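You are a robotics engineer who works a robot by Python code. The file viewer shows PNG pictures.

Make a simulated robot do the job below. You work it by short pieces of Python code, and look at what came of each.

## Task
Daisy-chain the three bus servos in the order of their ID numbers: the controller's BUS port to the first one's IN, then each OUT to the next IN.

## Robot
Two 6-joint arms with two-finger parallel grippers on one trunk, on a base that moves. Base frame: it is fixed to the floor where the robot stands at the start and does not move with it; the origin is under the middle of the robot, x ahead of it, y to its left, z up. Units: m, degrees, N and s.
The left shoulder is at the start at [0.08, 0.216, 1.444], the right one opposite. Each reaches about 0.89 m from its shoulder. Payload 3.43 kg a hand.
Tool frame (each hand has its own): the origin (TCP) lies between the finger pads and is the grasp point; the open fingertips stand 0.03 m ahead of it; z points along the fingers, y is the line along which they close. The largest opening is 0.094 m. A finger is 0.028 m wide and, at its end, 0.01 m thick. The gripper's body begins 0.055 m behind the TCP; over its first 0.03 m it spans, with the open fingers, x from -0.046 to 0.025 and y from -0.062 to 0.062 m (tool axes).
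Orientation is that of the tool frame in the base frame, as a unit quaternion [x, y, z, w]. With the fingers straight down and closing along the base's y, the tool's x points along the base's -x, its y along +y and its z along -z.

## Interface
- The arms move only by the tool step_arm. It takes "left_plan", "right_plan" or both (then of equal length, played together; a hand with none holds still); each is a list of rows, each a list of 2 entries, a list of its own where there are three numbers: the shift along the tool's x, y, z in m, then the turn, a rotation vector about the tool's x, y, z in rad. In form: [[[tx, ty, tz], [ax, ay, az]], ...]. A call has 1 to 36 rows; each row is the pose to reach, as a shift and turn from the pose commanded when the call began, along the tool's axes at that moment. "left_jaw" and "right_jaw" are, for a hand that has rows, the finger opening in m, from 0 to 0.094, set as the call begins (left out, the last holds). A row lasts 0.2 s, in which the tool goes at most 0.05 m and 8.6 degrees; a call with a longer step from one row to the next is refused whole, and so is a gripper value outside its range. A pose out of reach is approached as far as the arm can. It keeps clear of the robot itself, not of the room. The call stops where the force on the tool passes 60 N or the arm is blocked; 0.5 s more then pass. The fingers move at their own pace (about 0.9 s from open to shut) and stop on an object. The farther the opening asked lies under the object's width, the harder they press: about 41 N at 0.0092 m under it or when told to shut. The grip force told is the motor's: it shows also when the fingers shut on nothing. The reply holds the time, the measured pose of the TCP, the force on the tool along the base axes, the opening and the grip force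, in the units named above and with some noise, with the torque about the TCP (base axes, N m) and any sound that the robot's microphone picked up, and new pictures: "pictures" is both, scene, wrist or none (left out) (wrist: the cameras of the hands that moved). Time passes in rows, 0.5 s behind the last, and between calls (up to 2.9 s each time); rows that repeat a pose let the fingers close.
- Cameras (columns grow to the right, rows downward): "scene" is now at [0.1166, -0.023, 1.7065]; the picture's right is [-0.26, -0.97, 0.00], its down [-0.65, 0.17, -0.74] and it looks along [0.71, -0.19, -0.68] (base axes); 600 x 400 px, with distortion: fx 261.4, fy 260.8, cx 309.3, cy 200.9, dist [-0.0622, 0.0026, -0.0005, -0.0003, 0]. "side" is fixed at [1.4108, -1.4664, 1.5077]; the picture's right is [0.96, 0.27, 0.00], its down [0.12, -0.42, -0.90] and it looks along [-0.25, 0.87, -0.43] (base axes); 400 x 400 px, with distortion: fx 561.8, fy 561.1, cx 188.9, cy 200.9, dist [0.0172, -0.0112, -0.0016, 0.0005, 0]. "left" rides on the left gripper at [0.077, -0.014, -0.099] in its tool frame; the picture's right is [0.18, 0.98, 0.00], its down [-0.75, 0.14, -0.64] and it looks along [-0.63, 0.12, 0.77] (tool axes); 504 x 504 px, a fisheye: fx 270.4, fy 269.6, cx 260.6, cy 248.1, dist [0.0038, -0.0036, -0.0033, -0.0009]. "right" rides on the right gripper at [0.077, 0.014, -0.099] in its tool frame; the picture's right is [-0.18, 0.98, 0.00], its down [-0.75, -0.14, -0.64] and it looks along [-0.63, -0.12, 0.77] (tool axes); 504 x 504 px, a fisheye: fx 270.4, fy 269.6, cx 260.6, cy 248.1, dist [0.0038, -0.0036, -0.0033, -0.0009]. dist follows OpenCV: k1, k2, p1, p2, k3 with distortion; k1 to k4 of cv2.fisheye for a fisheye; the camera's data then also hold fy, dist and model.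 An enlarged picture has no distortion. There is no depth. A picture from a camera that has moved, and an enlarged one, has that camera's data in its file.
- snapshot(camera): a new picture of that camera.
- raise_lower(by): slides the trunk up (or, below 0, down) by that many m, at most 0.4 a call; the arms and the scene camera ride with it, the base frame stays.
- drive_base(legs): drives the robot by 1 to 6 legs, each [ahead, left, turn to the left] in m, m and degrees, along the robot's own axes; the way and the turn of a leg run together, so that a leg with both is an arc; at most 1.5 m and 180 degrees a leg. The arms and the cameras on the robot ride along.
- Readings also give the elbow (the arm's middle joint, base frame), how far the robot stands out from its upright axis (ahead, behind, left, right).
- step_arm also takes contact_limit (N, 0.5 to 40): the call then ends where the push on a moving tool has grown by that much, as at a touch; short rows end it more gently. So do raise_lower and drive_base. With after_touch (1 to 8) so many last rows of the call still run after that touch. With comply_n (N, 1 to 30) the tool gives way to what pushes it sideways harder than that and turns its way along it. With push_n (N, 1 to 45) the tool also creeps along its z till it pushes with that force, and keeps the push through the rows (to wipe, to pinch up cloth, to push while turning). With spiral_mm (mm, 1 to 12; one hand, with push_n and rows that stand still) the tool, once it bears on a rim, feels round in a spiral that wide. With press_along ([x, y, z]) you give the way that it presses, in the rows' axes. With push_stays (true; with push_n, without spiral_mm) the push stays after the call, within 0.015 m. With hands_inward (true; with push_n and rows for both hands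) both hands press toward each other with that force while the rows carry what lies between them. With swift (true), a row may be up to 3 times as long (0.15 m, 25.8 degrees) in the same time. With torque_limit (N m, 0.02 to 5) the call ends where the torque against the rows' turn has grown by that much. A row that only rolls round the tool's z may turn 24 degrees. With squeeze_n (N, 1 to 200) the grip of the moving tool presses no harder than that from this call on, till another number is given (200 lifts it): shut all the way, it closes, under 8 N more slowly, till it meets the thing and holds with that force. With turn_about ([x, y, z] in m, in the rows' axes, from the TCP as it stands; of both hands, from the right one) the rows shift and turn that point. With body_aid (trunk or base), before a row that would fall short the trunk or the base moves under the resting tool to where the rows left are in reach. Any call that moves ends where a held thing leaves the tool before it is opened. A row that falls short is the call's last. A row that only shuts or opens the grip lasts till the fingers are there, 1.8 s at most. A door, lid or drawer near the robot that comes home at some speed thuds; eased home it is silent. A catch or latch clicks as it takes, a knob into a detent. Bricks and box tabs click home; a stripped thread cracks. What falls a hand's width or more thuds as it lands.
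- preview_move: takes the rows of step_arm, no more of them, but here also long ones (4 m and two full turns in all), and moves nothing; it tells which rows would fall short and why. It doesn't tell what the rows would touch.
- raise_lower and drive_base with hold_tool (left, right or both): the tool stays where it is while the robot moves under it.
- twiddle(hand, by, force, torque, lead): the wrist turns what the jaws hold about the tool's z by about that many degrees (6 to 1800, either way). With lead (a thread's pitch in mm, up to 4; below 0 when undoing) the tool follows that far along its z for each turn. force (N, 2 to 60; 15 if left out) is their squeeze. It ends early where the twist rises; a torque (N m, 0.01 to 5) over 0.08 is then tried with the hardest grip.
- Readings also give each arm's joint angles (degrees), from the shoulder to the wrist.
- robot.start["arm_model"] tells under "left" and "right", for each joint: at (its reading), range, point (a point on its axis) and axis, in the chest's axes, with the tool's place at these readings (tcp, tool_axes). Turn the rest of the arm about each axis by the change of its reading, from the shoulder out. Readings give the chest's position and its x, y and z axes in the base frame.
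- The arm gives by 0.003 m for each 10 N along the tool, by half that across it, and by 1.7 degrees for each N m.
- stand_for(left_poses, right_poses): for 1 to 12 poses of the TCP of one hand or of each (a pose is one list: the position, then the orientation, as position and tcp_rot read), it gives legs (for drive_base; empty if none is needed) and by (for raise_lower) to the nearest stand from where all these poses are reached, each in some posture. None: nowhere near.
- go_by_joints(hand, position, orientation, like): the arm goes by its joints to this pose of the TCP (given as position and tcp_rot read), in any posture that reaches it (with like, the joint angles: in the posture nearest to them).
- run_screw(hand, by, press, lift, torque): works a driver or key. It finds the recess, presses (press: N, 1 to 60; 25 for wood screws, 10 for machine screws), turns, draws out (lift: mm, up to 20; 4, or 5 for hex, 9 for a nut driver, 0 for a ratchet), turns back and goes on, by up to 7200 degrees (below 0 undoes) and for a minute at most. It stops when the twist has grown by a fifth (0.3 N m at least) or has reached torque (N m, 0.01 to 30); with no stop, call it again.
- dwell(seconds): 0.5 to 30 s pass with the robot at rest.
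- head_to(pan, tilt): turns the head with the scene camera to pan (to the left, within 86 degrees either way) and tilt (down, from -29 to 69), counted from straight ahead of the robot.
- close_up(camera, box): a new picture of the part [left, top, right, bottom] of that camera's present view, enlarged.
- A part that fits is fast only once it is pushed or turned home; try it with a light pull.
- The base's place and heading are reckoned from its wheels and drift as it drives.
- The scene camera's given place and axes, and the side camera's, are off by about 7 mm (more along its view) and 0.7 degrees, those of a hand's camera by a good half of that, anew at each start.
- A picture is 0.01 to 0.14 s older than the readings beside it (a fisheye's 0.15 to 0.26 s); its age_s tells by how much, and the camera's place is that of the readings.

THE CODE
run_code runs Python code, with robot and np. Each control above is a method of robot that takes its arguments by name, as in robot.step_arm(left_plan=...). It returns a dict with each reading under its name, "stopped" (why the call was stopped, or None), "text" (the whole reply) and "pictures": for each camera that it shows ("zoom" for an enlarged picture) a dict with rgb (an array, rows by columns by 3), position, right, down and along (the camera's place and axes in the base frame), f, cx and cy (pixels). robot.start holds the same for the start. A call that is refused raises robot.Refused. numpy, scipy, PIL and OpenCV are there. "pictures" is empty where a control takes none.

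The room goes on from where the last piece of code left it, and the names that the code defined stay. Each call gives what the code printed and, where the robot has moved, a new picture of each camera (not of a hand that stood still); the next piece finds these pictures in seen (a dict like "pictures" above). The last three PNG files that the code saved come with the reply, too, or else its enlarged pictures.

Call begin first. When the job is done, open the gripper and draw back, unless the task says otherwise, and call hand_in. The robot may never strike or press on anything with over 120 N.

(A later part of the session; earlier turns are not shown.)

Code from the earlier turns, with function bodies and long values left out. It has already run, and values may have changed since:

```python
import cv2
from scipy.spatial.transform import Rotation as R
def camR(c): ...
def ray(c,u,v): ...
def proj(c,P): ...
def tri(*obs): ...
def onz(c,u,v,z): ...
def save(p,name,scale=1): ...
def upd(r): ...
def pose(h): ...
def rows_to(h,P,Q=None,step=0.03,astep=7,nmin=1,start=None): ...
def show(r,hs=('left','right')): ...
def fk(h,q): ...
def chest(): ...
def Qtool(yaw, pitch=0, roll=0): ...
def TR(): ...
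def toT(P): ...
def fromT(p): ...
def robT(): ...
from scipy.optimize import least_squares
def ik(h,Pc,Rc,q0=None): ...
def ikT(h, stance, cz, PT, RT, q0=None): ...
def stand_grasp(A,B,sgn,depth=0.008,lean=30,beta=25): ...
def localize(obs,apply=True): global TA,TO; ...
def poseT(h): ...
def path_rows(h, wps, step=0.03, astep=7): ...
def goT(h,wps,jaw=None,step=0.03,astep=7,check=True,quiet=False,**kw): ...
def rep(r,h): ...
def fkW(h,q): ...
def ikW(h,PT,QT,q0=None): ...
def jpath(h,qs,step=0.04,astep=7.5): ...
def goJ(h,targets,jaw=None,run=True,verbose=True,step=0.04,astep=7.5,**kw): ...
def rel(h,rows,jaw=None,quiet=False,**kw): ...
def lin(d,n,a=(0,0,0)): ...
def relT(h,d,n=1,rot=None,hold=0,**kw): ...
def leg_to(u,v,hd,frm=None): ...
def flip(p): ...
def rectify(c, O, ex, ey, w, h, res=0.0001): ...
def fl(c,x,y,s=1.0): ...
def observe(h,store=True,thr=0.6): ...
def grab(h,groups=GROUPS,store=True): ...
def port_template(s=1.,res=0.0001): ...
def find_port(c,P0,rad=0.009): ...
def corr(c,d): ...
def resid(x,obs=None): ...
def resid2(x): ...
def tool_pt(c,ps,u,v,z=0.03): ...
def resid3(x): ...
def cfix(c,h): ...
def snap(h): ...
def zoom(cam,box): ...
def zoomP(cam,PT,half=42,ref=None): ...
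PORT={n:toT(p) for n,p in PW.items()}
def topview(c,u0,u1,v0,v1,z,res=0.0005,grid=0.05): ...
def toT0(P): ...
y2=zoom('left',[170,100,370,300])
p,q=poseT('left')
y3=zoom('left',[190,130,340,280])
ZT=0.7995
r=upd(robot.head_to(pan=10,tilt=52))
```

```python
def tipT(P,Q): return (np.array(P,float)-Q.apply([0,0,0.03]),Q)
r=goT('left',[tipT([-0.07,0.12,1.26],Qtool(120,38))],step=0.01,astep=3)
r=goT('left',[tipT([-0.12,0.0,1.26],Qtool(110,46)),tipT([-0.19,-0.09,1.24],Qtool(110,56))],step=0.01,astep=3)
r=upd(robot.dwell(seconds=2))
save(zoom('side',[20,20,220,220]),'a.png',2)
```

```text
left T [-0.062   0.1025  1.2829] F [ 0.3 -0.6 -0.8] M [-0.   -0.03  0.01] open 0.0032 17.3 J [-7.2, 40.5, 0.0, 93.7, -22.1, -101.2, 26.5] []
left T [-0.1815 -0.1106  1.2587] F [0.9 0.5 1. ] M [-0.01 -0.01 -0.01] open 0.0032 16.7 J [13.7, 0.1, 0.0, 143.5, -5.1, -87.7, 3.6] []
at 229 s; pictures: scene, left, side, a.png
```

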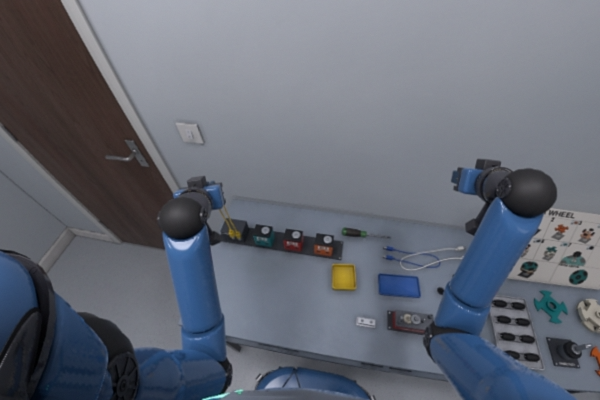

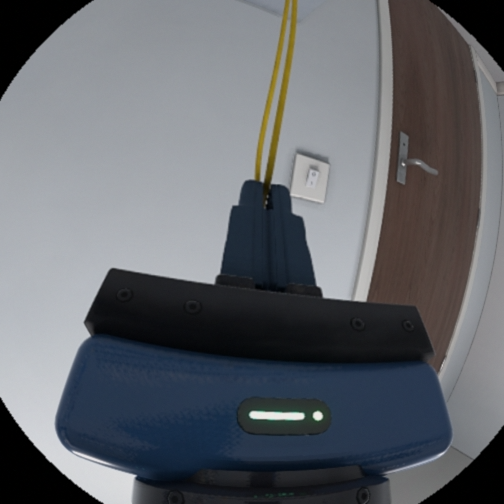

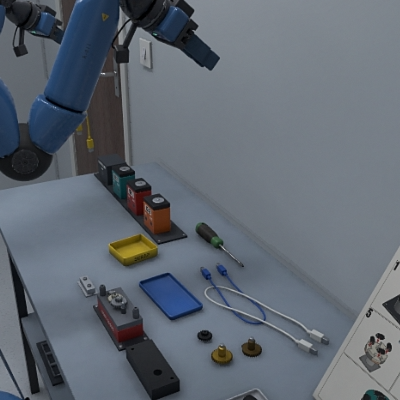

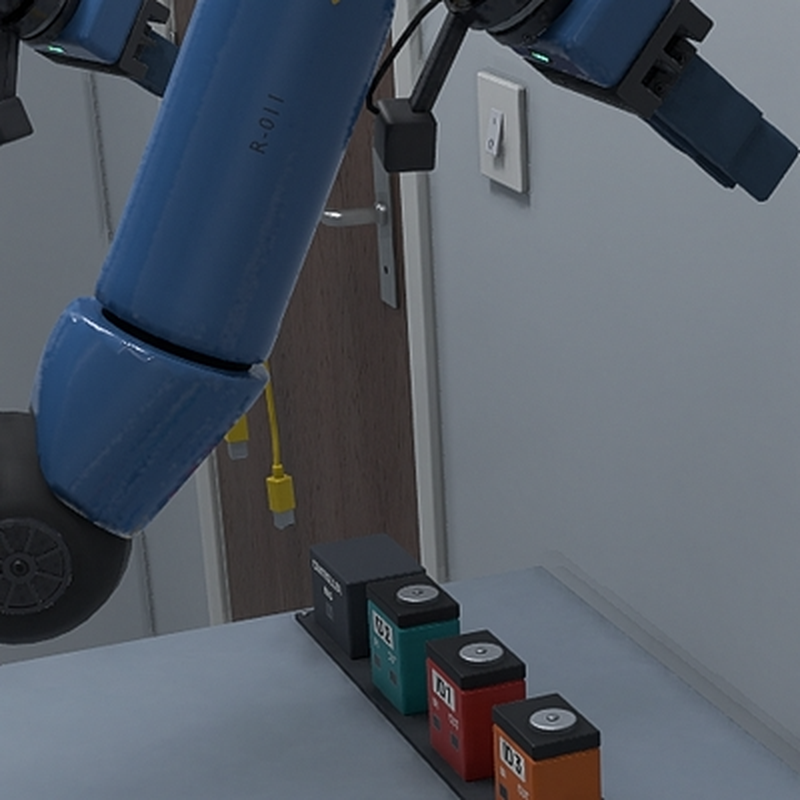

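```python
r=goJ('right',[[45,5,0,135,0,-95,0]],verbose=False)
d=np.array([0.55,-0.835,0]);L0=np.array([-0.19,-0.09,0.8])
wp=[tipT(L0+[0,0,0.31],Qtool(112,42))]+[tipT(L0+d*a+[0,0,b],Qtool(115,pp)) for a,b,pp in[(0.07,0.255,40),(0.15,0.2,36)]]
r=goT('left',wp,step=0.011,astep=4)
save(snap('side'),'a.png',2)
wp=[tipT(L0+d*a+[0,0,b],Qtool(115,pp)) for a,b,pp in[(0.21,0.135,28),(0.245,0.065,15),(0.255,0.02,5)]]
r=goT('left',wp,step=0.011,astep=4)
```

```text
right T [ 0.6835 -0.2018  1.2181] F [-0.1 -0.1  0.6] M [0.01 0.02 0.  ] open 0.0202 0.0 J [44.9, 5.3, 0.0, 134.8, 0.1, -95.2, -0.1] []
left T [-0.1022 -0.231   1.0243] F [-0.1 -0.9  0.2] M [ 0.04 -0.01  0.  ] open 0.0032 16.5 J [-3.7, -28.3, 0.0, 129.3, -17.6, -69.1, 30.0] []
left T [-0.0484 -0.3066  0.8505] F [ 0.6 -0.1  0.7] M [ 0.03 -0.01 -0.04] open 0.0032 17.1 J [-6.2, -22.7, 0.0, 101.3, -2.6, -74.6, 31.7] []
at 243 s; pictures: scene, right, left, side, a.png
```

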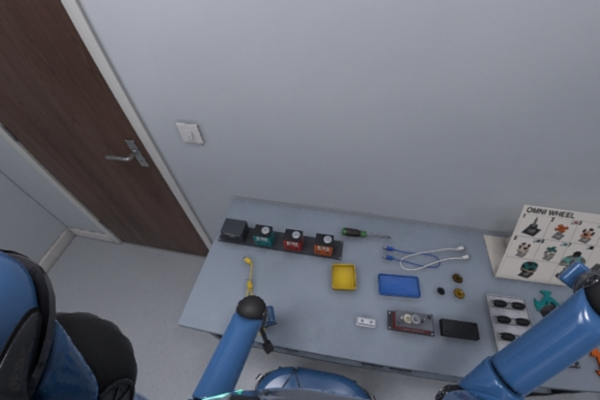

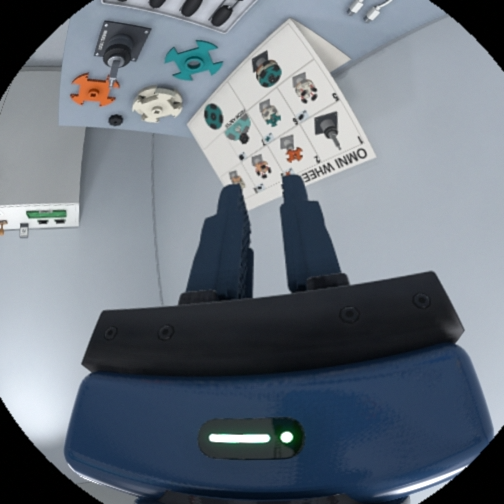

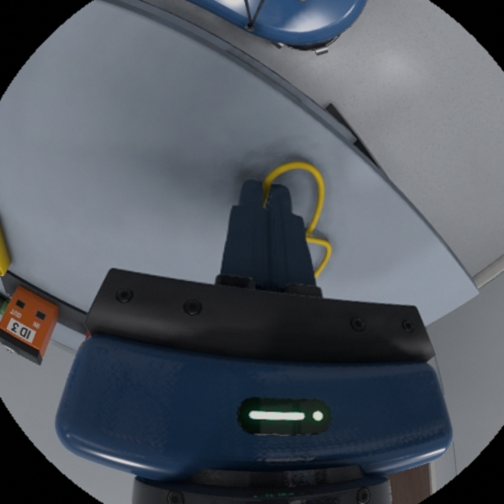

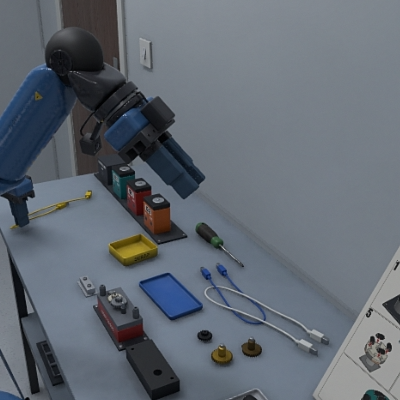

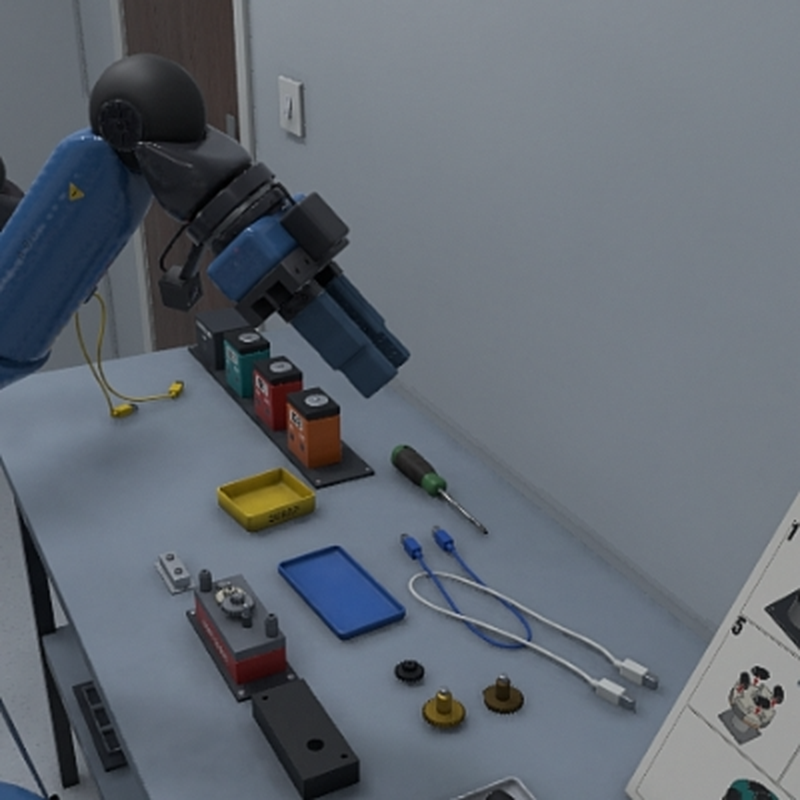

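```python
r=relT('left',[0,0,-0.012],3,contact_limit=4)
r=rel('left',[[0,0,0]]*3,jaw=0.03,squeeze_n=200)
r=relT('left',[0,0,0.05],5)
r=goT('left',(np.array([-0.14,-0.11,0.93]),Qtool(100,0)),jaw=0.094)
y1=zoom('left',[130,20,400,290]);save(topview(y1,-0.3,0.0,-0.36,-0.02,0.803,0.0004),'a.png')
save(zoom('side',[0,160,110,270]),'b.png',2)
```

```text
left T [-0.0487 -0.3056  0.839 ] F [ 1.1 -0.9  0.5] M [ 0.03 -0.03 -0.02] open 0.0032 17.0 J [-6.2, -22.0, 0.0, 98.8, -2.6, -72.7, 31.8] []
left T [-0.0485 -0.3059  0.8388] F [0.5 0.3 0.3] M [ 0.02 -0.02  0.01] open 0.0305 0.0 J [-6.3, -22.0, 0.0, 98.8, -2.6, -72.7, 31.8] []
left T [-0.0468 -0.3067  0.8887] F [-0.6 -0.4  0.7] M [ 0.    0.   -0.02] open 0.0305 0.0 J [-6.5, -24.1, 0.0, 109.4, -2.5, -81.2, 31.7] []
left T [-0.1397 -0.11    0.9304] F [-0.1 -0.2 -0.4] M [ 0.02 -0.01  0.01] open 0.0941 0.0 J [10.7, 10.0, 0.0, 83.8, 0.1, -93.9, -0.7] []
at 249 s; pictures: scene, left, side, a.png, b.png
```

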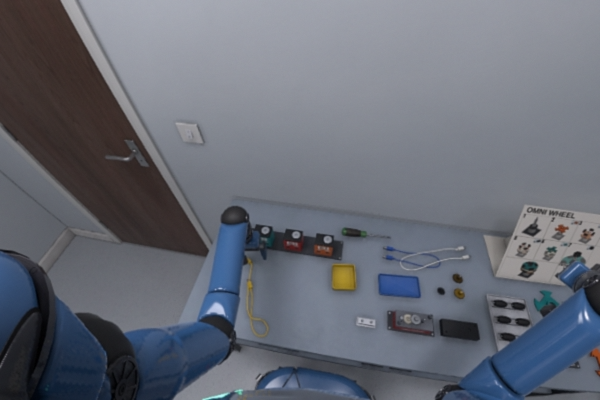

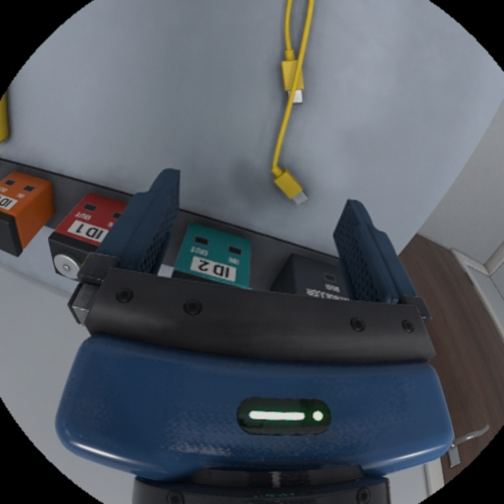

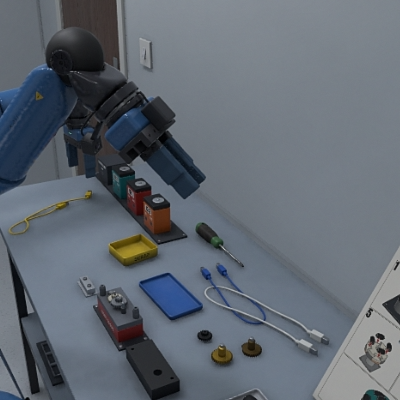

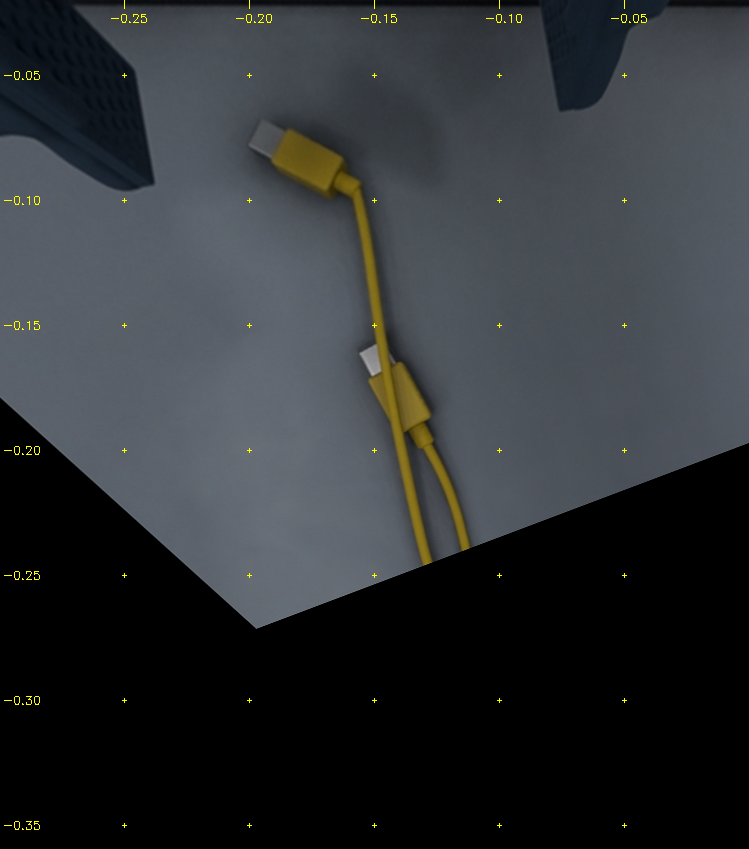

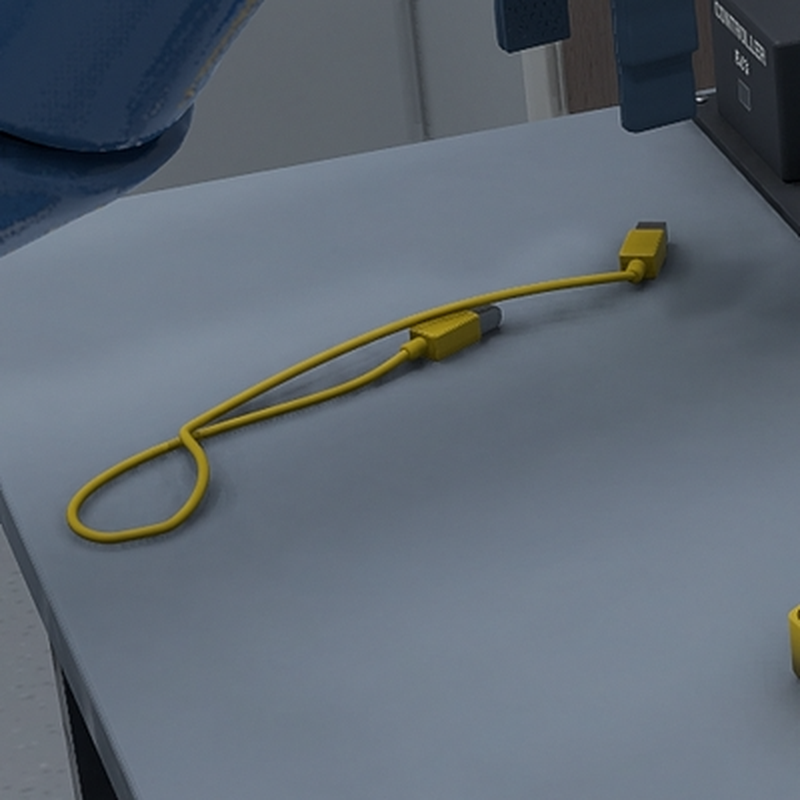

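```python
PD=dict(L=0.024,W=0.016,H=0.012,TL=0.012,TW=0.012,TH=0.008,CH=0.002)
def plug_faces(pd=None):
    pd=pd or PD;L,W,H,TL,TW,TH,CH=[pd[k] for k in('L','W','H','TL','TW','TH','CH')]
    def ring(x,w,h): return np.array([[x,w/2,h/2],[x,-w/2,h/2],[x,-w/2,-h/2],[x,w/2,-h/2]])
    body=np.r_[ring(-L/2,W,H),ring(L/2,W,H)]
    tip=np.r_[ring(L/2,TW,TH),ring(L/2+TL-CH,TW,TH),ring(L/2+TL,TW-2*CH,TH-2*CH)]
    return body,tip
def plug_edges(pd=None):
    body,tip=plug_faces(pd);E=[]
    for V_,n in((body,2),(tip,3)):
        for k in range(n):
            for i in range(4):
                E.append((V_[4*k+i],V_[4*k+(i+1)%4]))
                if k<n-1: E.append((V_[4*k+i],V_[4*k+4+i]))
    return E
def overlay(c,poses,scale=2,extra=(),flipit=True,pd=None):
    im=cv2.resize(c['rgb'],None,fx=scale,fy=scale,interpolation=cv2.INTER_CUBIC)
    im=(255*(im/255.)**0.7).astype(np.uint8)
    def ln(a,b,col):
        uv=((proj(c,fromT(np.array([a,b])))+.5)*scale-.5)*16
        cv2.line(im,tuple(uv[0].astype(int)),tuple(uv[1].astype(int)),col,1,cv2.LINE_AA,4)
    for P,Q in poses:
        for a,b in plug_edges(pd): ln(P+Q.apply(a),P+Q.apply(b),(255,0,255))
    for a,b in extra: ln(a,b,(0,255,0))
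    return np.ascontiguousarray(im[::-1,::-1]) if flipit else im
def Rz(a): return R.from_euler('z',a,degrees=True)
pa=np.array([-0.176,-0.085,ZT+0.006]);ya=152
r=goT('left',tipT([pa[0],pa[1],ZT+0.035],Qtool(ya)),jaw=0.04)
upd(robot.dwell(seconds=0.5))
c1=zoomP('left',pa,half=45);save(overlay(c1,[(pa,Rz(ya))]),'a.png')
```

```text
left T [-0.1771 -0.0863  0.8624] F [-0.2 -0.1  0.1] M [0.   0.01 0.  ] open 0.0398 0.0 J [14.7, 17.8, 0.0, 60.7, -0.1, -78.7, 47.0] []
at 252 s; pictures: scene, left, side, a.png
```

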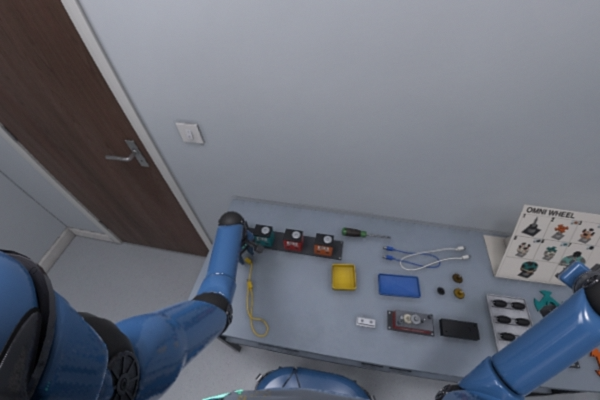

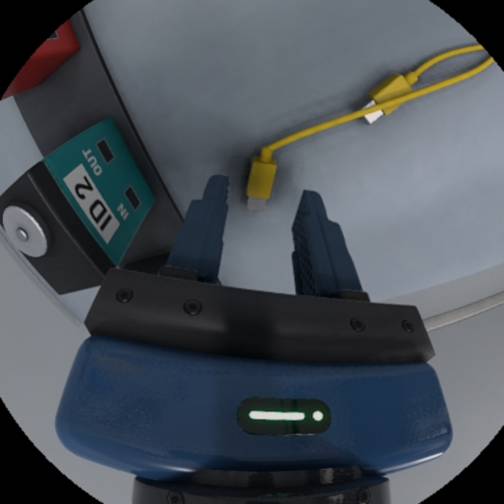

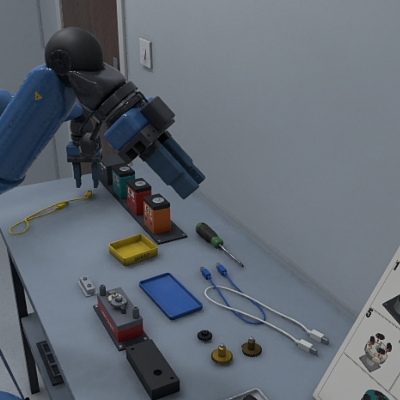

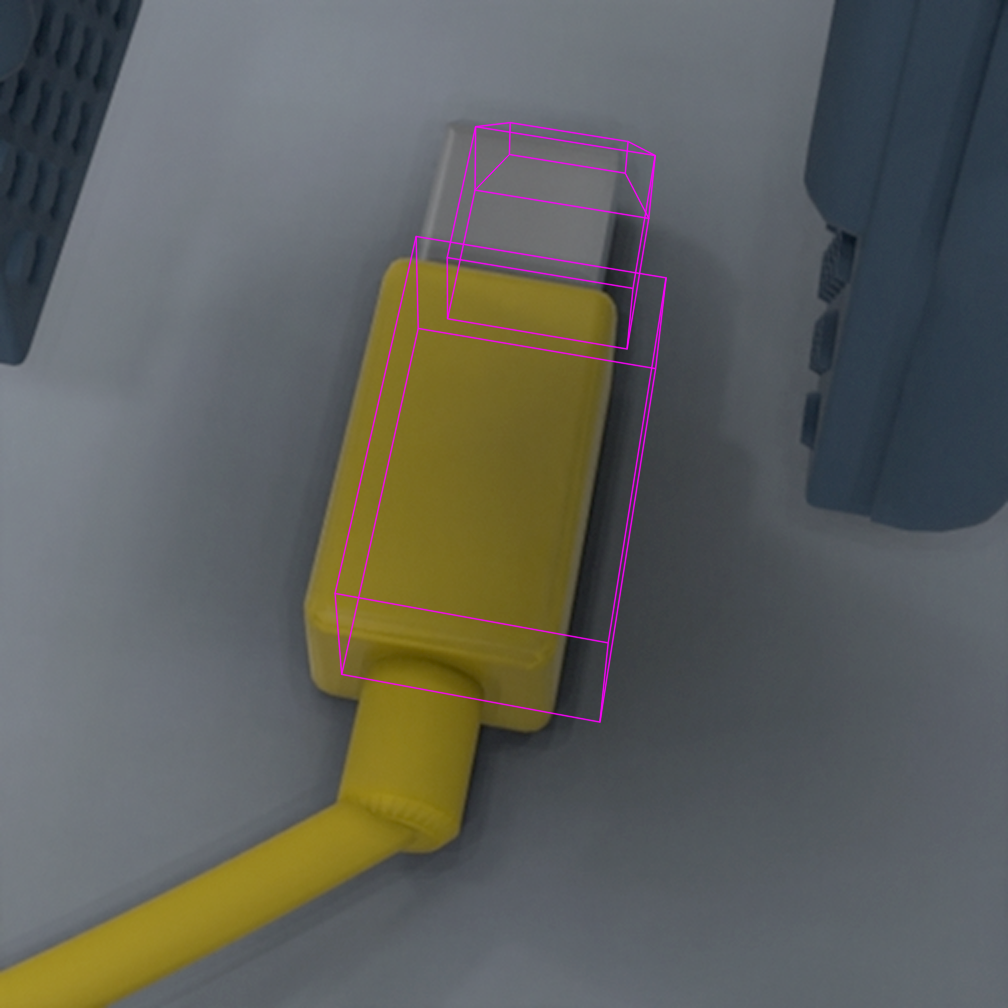

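```python
from scipy.spatial import ConvexHull
from scipy.ndimage import map_coordinates,gaussian_filter
def colmap(c,col):
    f=c['rgb'].astype(np.float32)+4;r_,g_,b_=f[...,0],f[...,1],f[...,2];s_=r_+g_+b_
    if col=='yellow': m=((r_+g_)/2-b_)/s_*3
    elif col=='blue': m=(b_-(r_+g_)/2)/s_*3
    else: m=np.log(s_)
    return gaussian_filter(m,1.0)
_sph=np.array([[np.cos(a)*np.cos(b),np.sin(a)*np.cos(b),np.sin(b)] for a in np.radians([0,30,60,90]) for b in np.radians([0,30,60,90])])
def body_pts(dims,rr=0.001):
    return np.concatenate([(np.array(dims)/2-rr+_sph*rr)*s_ for s_ in[(a,b,c_) for a in(1,-1) for b in(1,-1) for c_ in(1,-1)]])
def sil_samples(c,P,Q,dims,m,rng):
    X=body_pts(dims);uv=proj(c,fromT(P+Q.apply(X)));hv=ConvexHull(uv).vertices;out=[]
    boot=proj(c,fromT(P+Q.apply([[-dims[0]/2,0,0],[-dims[0]/2-0.012,0,0]])));mm=np.linalg.norm(fromT(P)-c['position'])/c['f']
    for i,j in zip(hv,np.roll(hv,-1)):
        e=uv[j]-uv[i];l=np.linalg.norm(e)
        if l*mm<0.002: continue
        n=np.array([e[1],-e[0]])/l
        for t in np.linspace(0.1,0.9,max(3,int(l/6))):
            p=uv[i]+e*t;tt=np.clip((p-boot[0])@(boot[1]-boot[0])/((boot[1]-boot[0])**2).sum(),0,1)
            if np.linalg.norm(p-boot[0]-tt*(boot[1]-boot[0]))*mm<0.0045: continue
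            k=np.arange(-rng,rng+.01,0.5);pr=map_coordinates(m,[p[1]+k*n[1],p[0]+k*n[0]],order=1,mode='nearest');gr=-np.gradient(pr)*2
            a=gr.argmax()
            if gr[a]>0.04 and 0<a<len(k)-1: out.append((i,j,t,p+k[a]*n,n,mm))
    return out
def fit_plug(cs,P,Q,col,free=(0,1,5),dims=None,fitdims=False,rngs=(30,15,6,4),verbose=True):
    dims=np.array(dims if dims is not None else [PD['L'],PD['W'],PD['H']]);ms=[colmap(c,col) for c in cs];free=list(free)
    for rng in rngs:
        Sm=[sil_samples(c,P,Q,dims,m,rng) for c,m in zip(cs,ms)]
        def ap(x):
            d=np.zeros(6);d[free]=x[:len(free)];return P+d[:3],R.from_rotvec(d[3:]*50)*Q,dims+(x[len(free):] if fitdims else 0)
        def f(x):
            P2,Q2,d2=ap(x);X=P2+Q2.apply(body_pts(d2));o=[]
            for c,sm in zip(cs,Sm):
                uv=proj(c,fromT(X));o+=[((uv[i]*(1-t)+uv[j]*t)-p)@n*mm*1000 for i,j,t,p,n,mm in sm]
            return np.r_[o,x*20]
        so=least_squares(f,np.zeros(len(free)+(3 if fitdims else 0)),loss='soft_l1',f_scale=0.1,x_scale=0.001,diff_step=None);P,Q,dims=ap(so.x)
    if verbose: print('plug',(P*1000).round(1),'ypr',Q.as_euler('ZYX',degrees=True).round(1),'dims',(dims*1000).round(2),'n',[len(a) for a in Sm],'med',np.median(abs(so.fun)).round(3))
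    return P,Q,dims
r=goT('left',tipT([-0.165,-0.075,ZT+0.045],Qtool(90,10)),jaw=0.06)
upd(robot.dwell(seconds=0.5))
c2=zoomP('left',pa,half=45)
Pa,Qa,dm=fit_plug([c1],pa,Rz(ya),'yellow')
Pa2,Qa2,dm=fit_plug([c2],Pa,Qa,'yellow')
Pa,Qa,dm=fit_plug([c1],Pa,Qa,'yellow',free=(0,1,3,5),fitdims=True)
Pa2,Qa2,dm2=fit_plug([c2],Pa2,Qa2,'yellow',free=(0,1,5),fitdims=True)
Pa3,Qa3,dm3=fit_plug([c1,c2],Pa2,Qa2,'yellow',free=range(6),fitdims=True)
pd=dict(PD,L=dm3[0],W=dm3[1],H=dm3[2])
save(np.hstack([overlay(c1,[(Pa3,Qa3)],pd=pd),overlay(c2,[(Pa3,Qa3)],pd=pd)]),'a.png')
```

```text
left T [-0.1656 -0.0793  0.8761] F [0.4 0.9 0.1] M [-0.01 -0.03 -0.03] open 0.0599 0.1 J [14.2, 11.4, 0.0, 71.6, 2.8, -73.4, -14.7] []
plug [-176.   -87.6  805.5] ypr [155.3   0.    0. ] dims [24. 16. 12.] n [55] med 0.152
plug [-175.   -86.6  805.5] ypr [151.7   0.    0. ] dims [24. 16. 12.] n [49] med 0.007
plug [-175.7  -87.7  805.5] ypr [151.3  -0.2  -0.4] dims [24.43 14.52 12.23] n [85] med 0.038
plug [-175.2  -87.4  805.5] ypr [151.8   0.    0. ] dims [24.42 14.46 12.19] n [85] med 0.006
plug [-175.   -88.1  806.9] ypr [151.6   0.4   0.4] dims [24.27 14.27 12.14] n [71, 85] med 0.026
at 254 s; pictures: scene, left, side
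```

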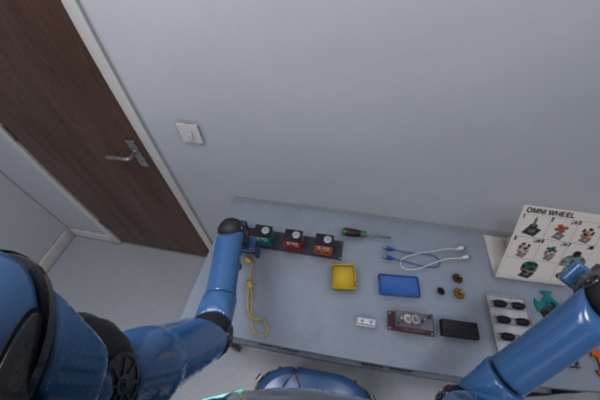

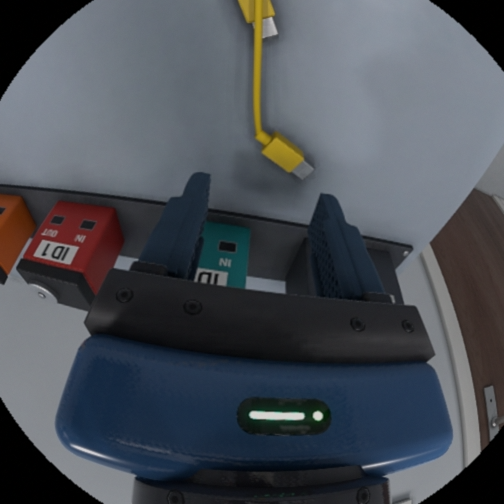

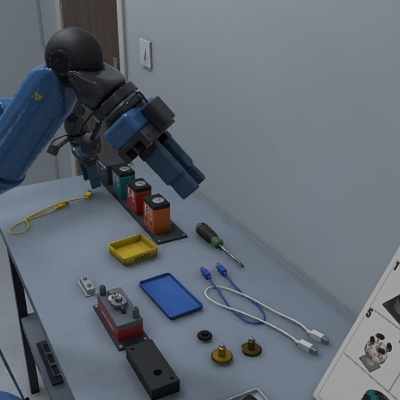

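View /workdir/runs/start0/a.png

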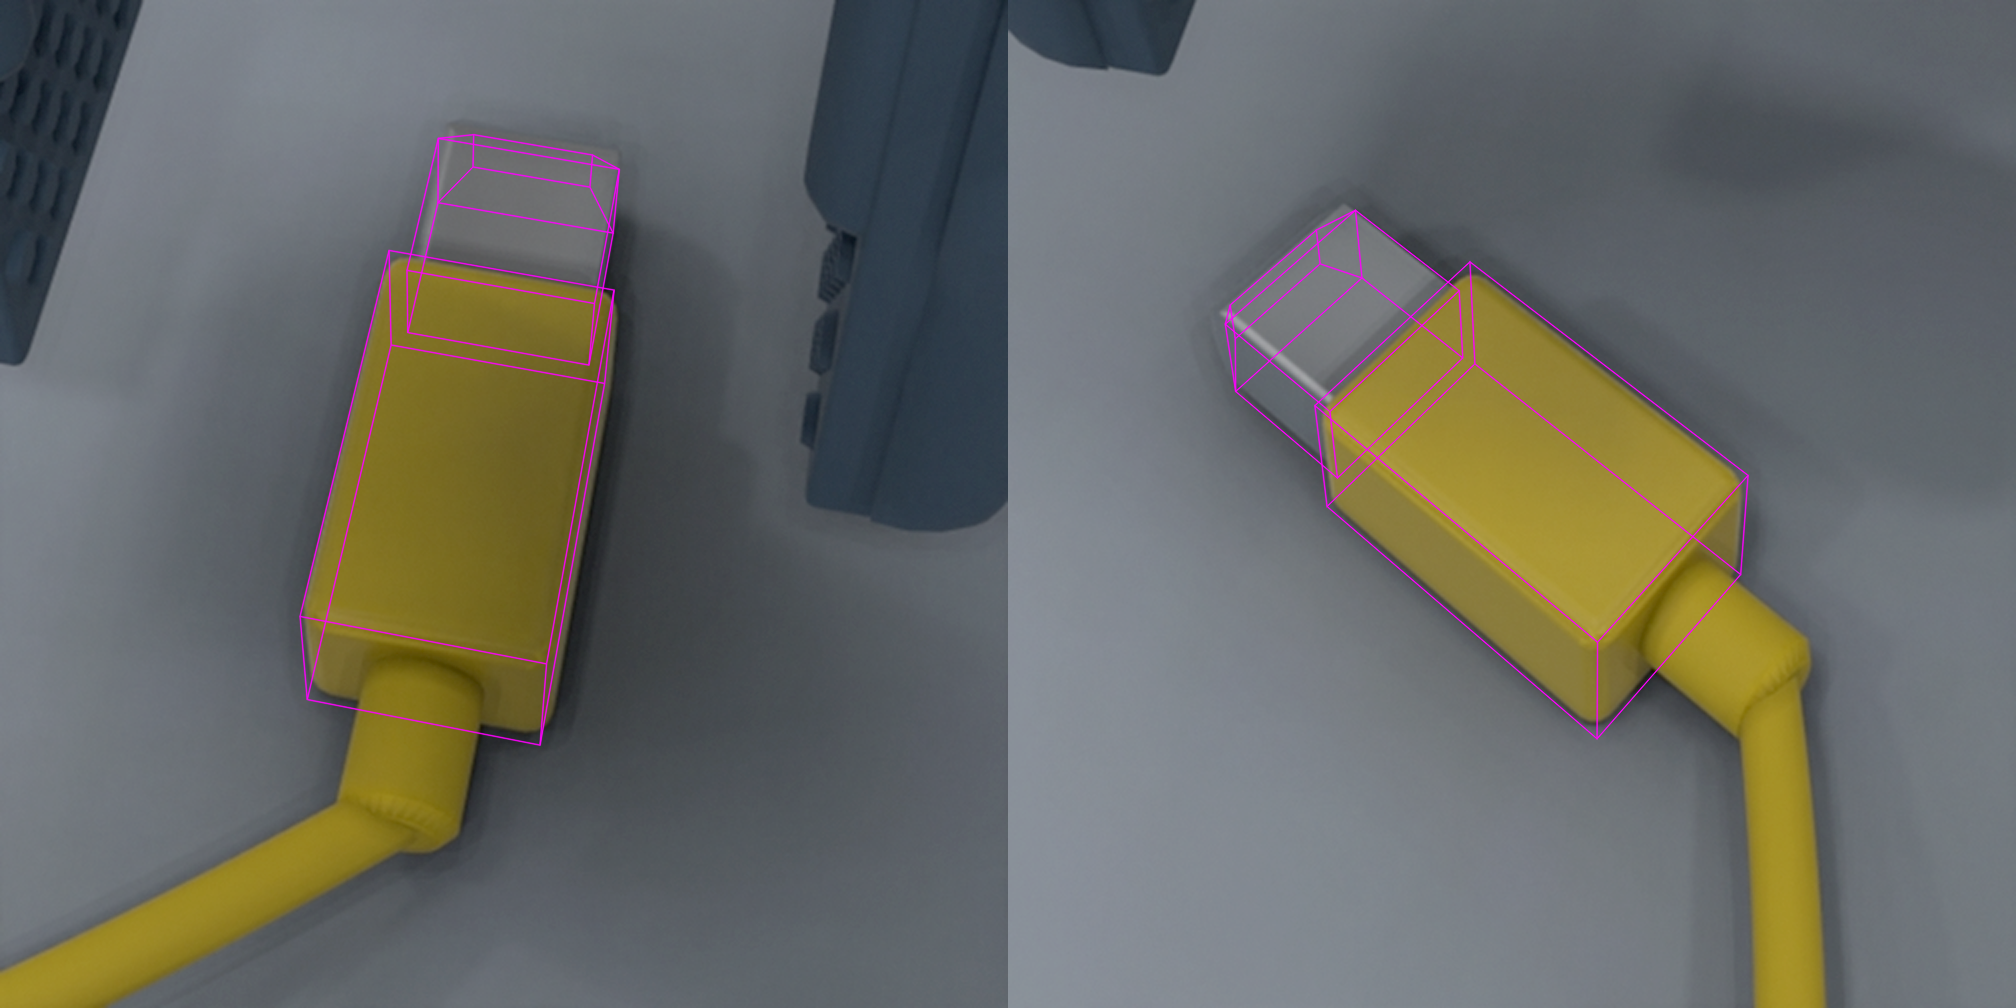

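```python
PD.update(L=0.0242,W=0.0142,H=0.0121,TL=0.013,TW=0.0114,TH=0.008,CH=0.002)
def settle(h,P,Q,n=3,tol=0.0003,atol=0.25,verbose=False,**kw):
    for i in range(n):
        p,q=poseT(h);e=np.array(P)-p;a=np.degrees((q.inv()*Q).magnitude())
        if np.linalg.norm(e)<tol and a<atol: break
        rows=path_rows(h,[(fromT(P),TR()*Q)],0.01,4);rows+=[rows[-1]]
        r=upd(robot.step_arm(**{h+'_plan':rows},**kw))
        if r['stopped']: rep(r,h);return r
    p,q=poseT(h)
    if verbose: print('settle err mm',((np.array(P)-p)*1000).round(2),'deg',np.degrees((Q*q.inv()).as_rotvec()).round(2))
def yaw_of(Q): v=Q.apply([1,0,0]);return np.degrees(np.arctan2(v[1],v[0]))
GOFF=0.0065
def over_plug(h,P,Q,height,jaw=None,off=GOFF):
    y=yaw_of(Q);g=P-off*np.array([np.cos(np.radians(y)),np.sin(np.radians(y)),0]);T=tipT([g[0],g[1],ZT+height],Qtool(y))
    r=goT(h,T,jaw=jaw,quiet=True,step=0.02)
    if r is None: return None
    settle(h,*T,verbose=True);return T
T=over_plug('left',Pa3,Qa3,0.03,jaw=0.028)
T=over_plug('left',Pa3,Qa3,0.016)
c1=zoomP('left',Pa3,half=45);Pa,Qa,_=fit_plug([c1],Pa3,Qa3,'yellow')
p,q=poseT('left');print('in tool',q.inv().apply(Pa-p)*1000,(q.inv()*Qa).as_euler('ZYX',degrees=True))
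save(overlay(c1,[(Pa,Qa)]),'a.png')
```

```text
settle err mm [ 0.53 -0.25  0.6 ] deg [-0.2  -0.26  0.11]
settle err mm [0.11 0.03 0.1 ] deg [-0.1  -0.13  0.11]
plug [-174.3  -88.   806.9] ypr [151.7   0.4   0.4] dims [24.2 14.2 12.1] n [91] med 0.053
in tool [-5.7343 -0.4462 38.526 ] [ 179.7961   -0.6015 -179.6194]
at 261 s; pictures: scene, left, side, a.png
```

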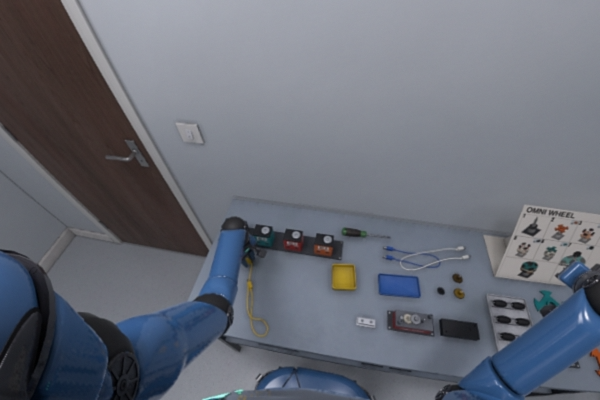

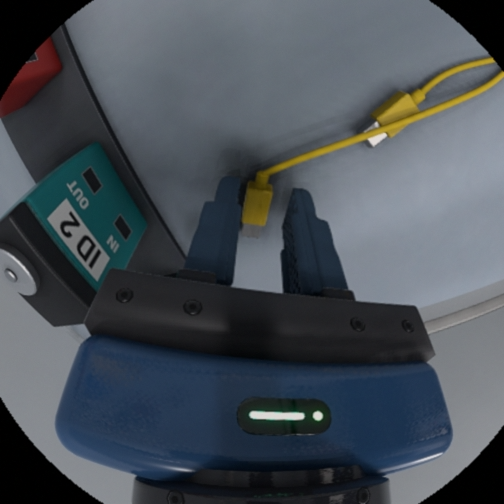

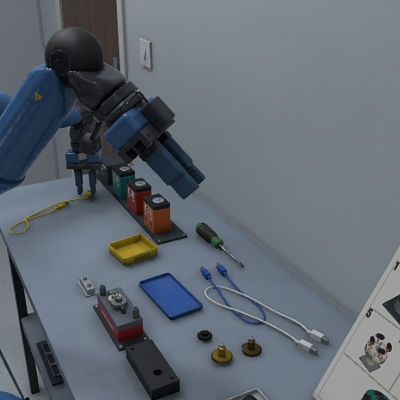

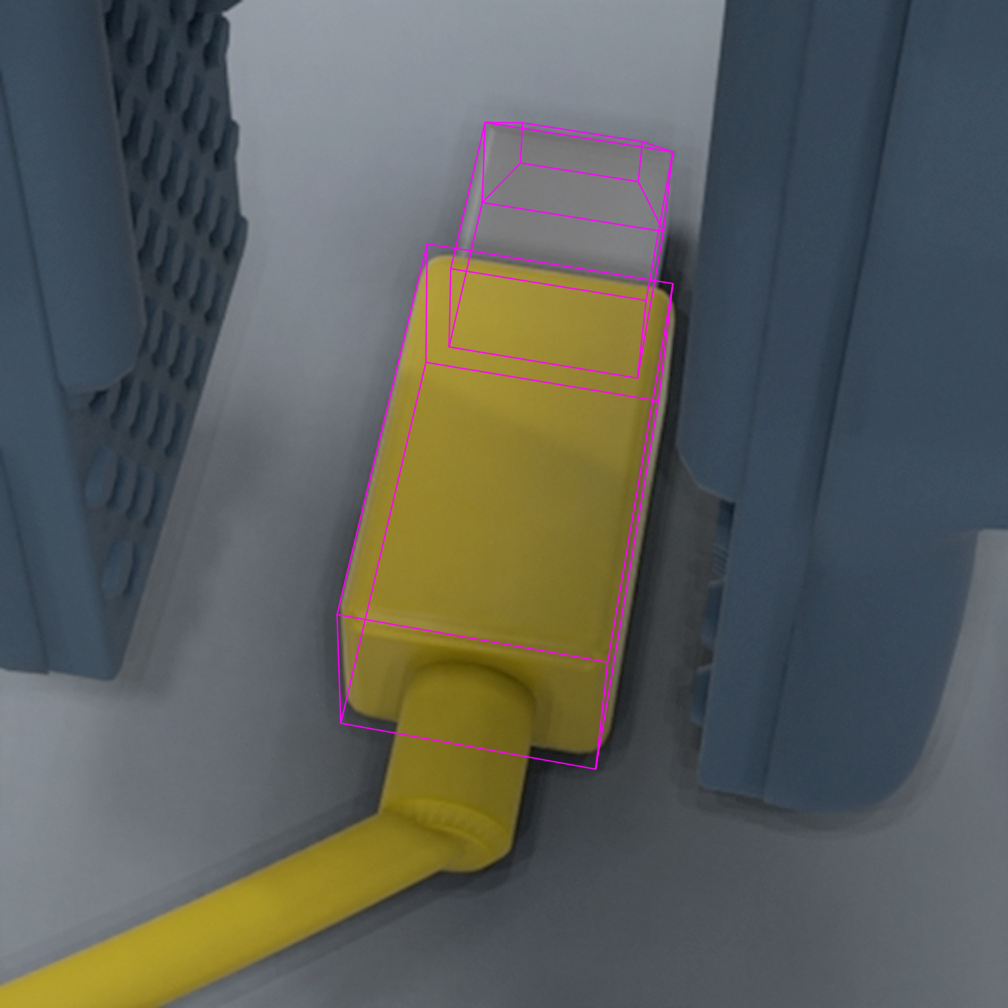

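```python
def touch_grip(h,dmax=0.02):
    r=relT(h,[0,0,-dmax],int(dmax/0.0012),contact_limit=2.5,quiet=True)
    p,q=poseT(h);print('tip z at touch',(p+q.apply([0,0,0.03]))[2])
    r=relT(h,[0,0,0.0008],1,hold=1,quiet=True)
    r=rel(h,[[0,0,0]]*7,jaw=0.0,squeeze_n=200)
    return r
def inhand(h,col,init=None,free=range(6),rngs=(20,10,5,4)):
    upd(robot.dwell(seconds=0.5));p,q=poseT(h)
    if init is None: init=(np.array([-GOFF,0,0.0245]),R.from_matrix(np.diag([-1.,1,-1])))
    P=p+q.apply(init[0]);Q=q*init[1]
    c=zoomP(h,P+Q.apply([0.008,0,0]),half=42)
    P,Q,_=fit_plug([c],P,Q,col,free=free,rngs=rngs)
    ih=(q.inv().apply(P-p),q.inv()*Q)
    print('in tool',(ih[0]*1000).round(2),np.degrees((R.from_matrix(np.diag([-1.,1,-1])).inv()*ih[1]).as_rotvec()).round(2))
    return ih,c,(P,Q)
r=touch_grip('left')
p,q=poseT('left');ih0=(q.inv().apply(Pa-p)*[1,0,1],R.from_matrix(np.diag([-1.,1,-1])));print(ih0[0])
r=relT('left',[0,0,0.03],5)
ih,c,pq=inhand('left','yellow',ih0,free=(0,1));save(overlay(c,[pq]),'a.png')
```

```text
STOPPED stopped in row 15 (left hand): the force on the tool changed by as much as was asked; the commanded pose now lies on the row's line, as far along as the tool got
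left T [-0.1681 -0.0913  0.8303] F [ 0.1 -0.1  1. ] M [-0.01  0.04 -0.04] open 0.0282 0.0 J [13.9, 18.8, 0.0, 52.9, 0.0, -71.7, 47.4] []
tip z at touch 0.8003001200895871
left T [-0.1691 -0.0918  0.8298] F [0.7 0.4 0.7] M [-0.01  0.01 -0.01] open 0.014 40.4 J [13.9, 18.6, 0.0, 53.2, 0.0, -71.9, 47.4] []
[-0.0063 -0.      0.0229]
left T [-0.1682 -0.0917  0.8614] F [ 0.2 -0.6 -0.5] M [ 0.04 -0.01  0.01] open 0.0138 41.0 J [14.0, 16.3, 0.0, 62.5, 0.0, -78.9, 47.4] []
plug [-173.1  -90.1  838.5] ypr [151.5  -0.2  -0. ] dims [24.2 14.2 12.1] n [52] med 0.041
in tool [-5.03  0.86 22.92] [0. 0. 0.]
at 269 s; pictures: scene, left, side, a.png
```

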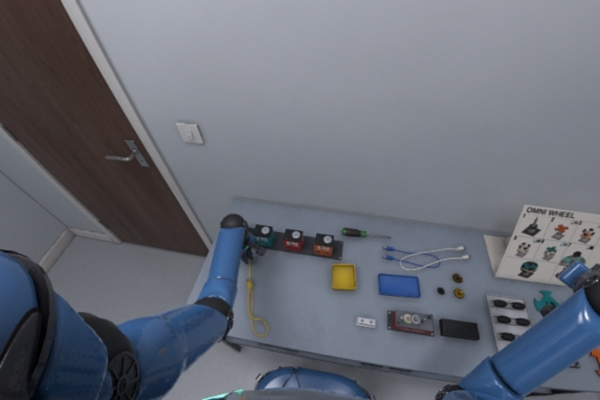

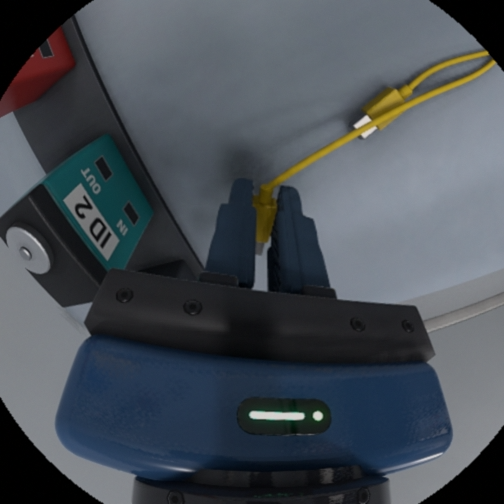

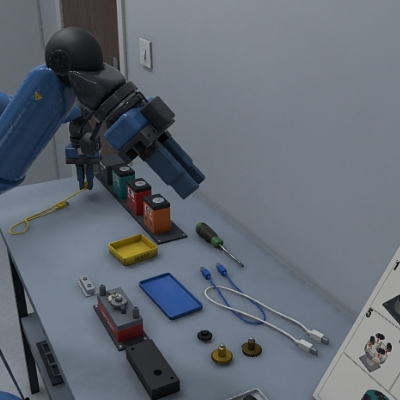

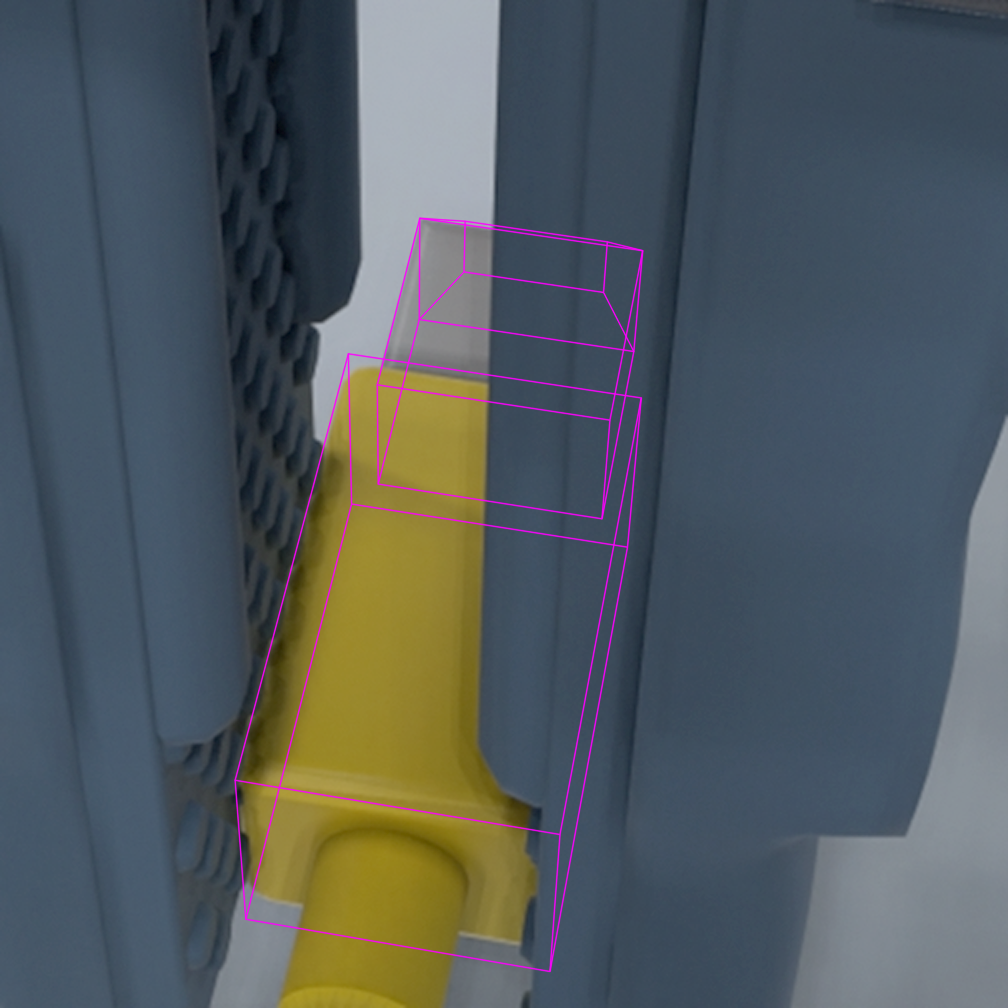

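```python
def tool_for(ih,tipP,yaw=90,pitch=0):
    # tool pose that puts the plug's tip centre at tipP, the plug pointing along yaw
    Qp=Rz(yaw)*R.from_euler('y',-pitch,degrees=True);Pp=np.array(tipP)-Qp.apply([PD['L']/2+PD['TL'],0,0])
    Q=Qp*ih[1].inv();return Pp-Q.apply(ih[0]),Q
def tip_now(h,ih):
    p,q=poseT(h);return p+q.apply(ih[0]+ih[1].apply([PD['L']/2+PD['TL'],0,0]))
TS=[port_template(s) for s in np.arange(1.02,1.15,0.02)];SC=np.arange(1.02,1.15,0.02)
def locate_port(h,ih,name,offs=((0.046,-0.016,0.004),(-0.04,-0.016,0.004))):
    obs=[];ims=[]
    for o in offs:
        r=goT(h,tool_for(ih,PORT[name]+o),quiet=True,step=0.015)
        upd(robot.dwell(seconds=0.5))
        c=zoomP(h,PORT[name],half=42);P,s_,uv,sc_=find_port(c,PORT[name],0.007);print(' view',(P*1000).round(1),round(s_,2),round(sc_,2))
        ims.append(flip(c))
        if s_>0.85: obs.append((c,*uv))
    save(np.hstack(ims),'a.png')
    if len(obs)<2: return None
    P,e=tri(*obs);P=toT(P);print(name,(P*1000).round(2),e,'was',(PORT[name]*1000).round(1));return P
ihA=(np.array([-0.0055,0.0006,0.0235]),ih0[1])
r=goT('left',tool_for(ihA,[-0.205,-0.05,0.84]),step=0.012,astep=5)
Pb=locate_port('left',ihA,'BUS')
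```

```text
left T [-0.2078 -0.0814  0.8636] F [-0.2  0.4 -0.2] M [-0.01  0.01 -0.02] open 0.0138 40.9 J [18.1, 20.7, 0.0, 56.3, 0.1, -77.4, -17.8] []
 view [-258.6  -12.9  837.2] 0.41 1.14
 view [-257.4  -12.9  833.4] 0.96 1.06
at 276 s; pictures: scene, left, side, a.png
```

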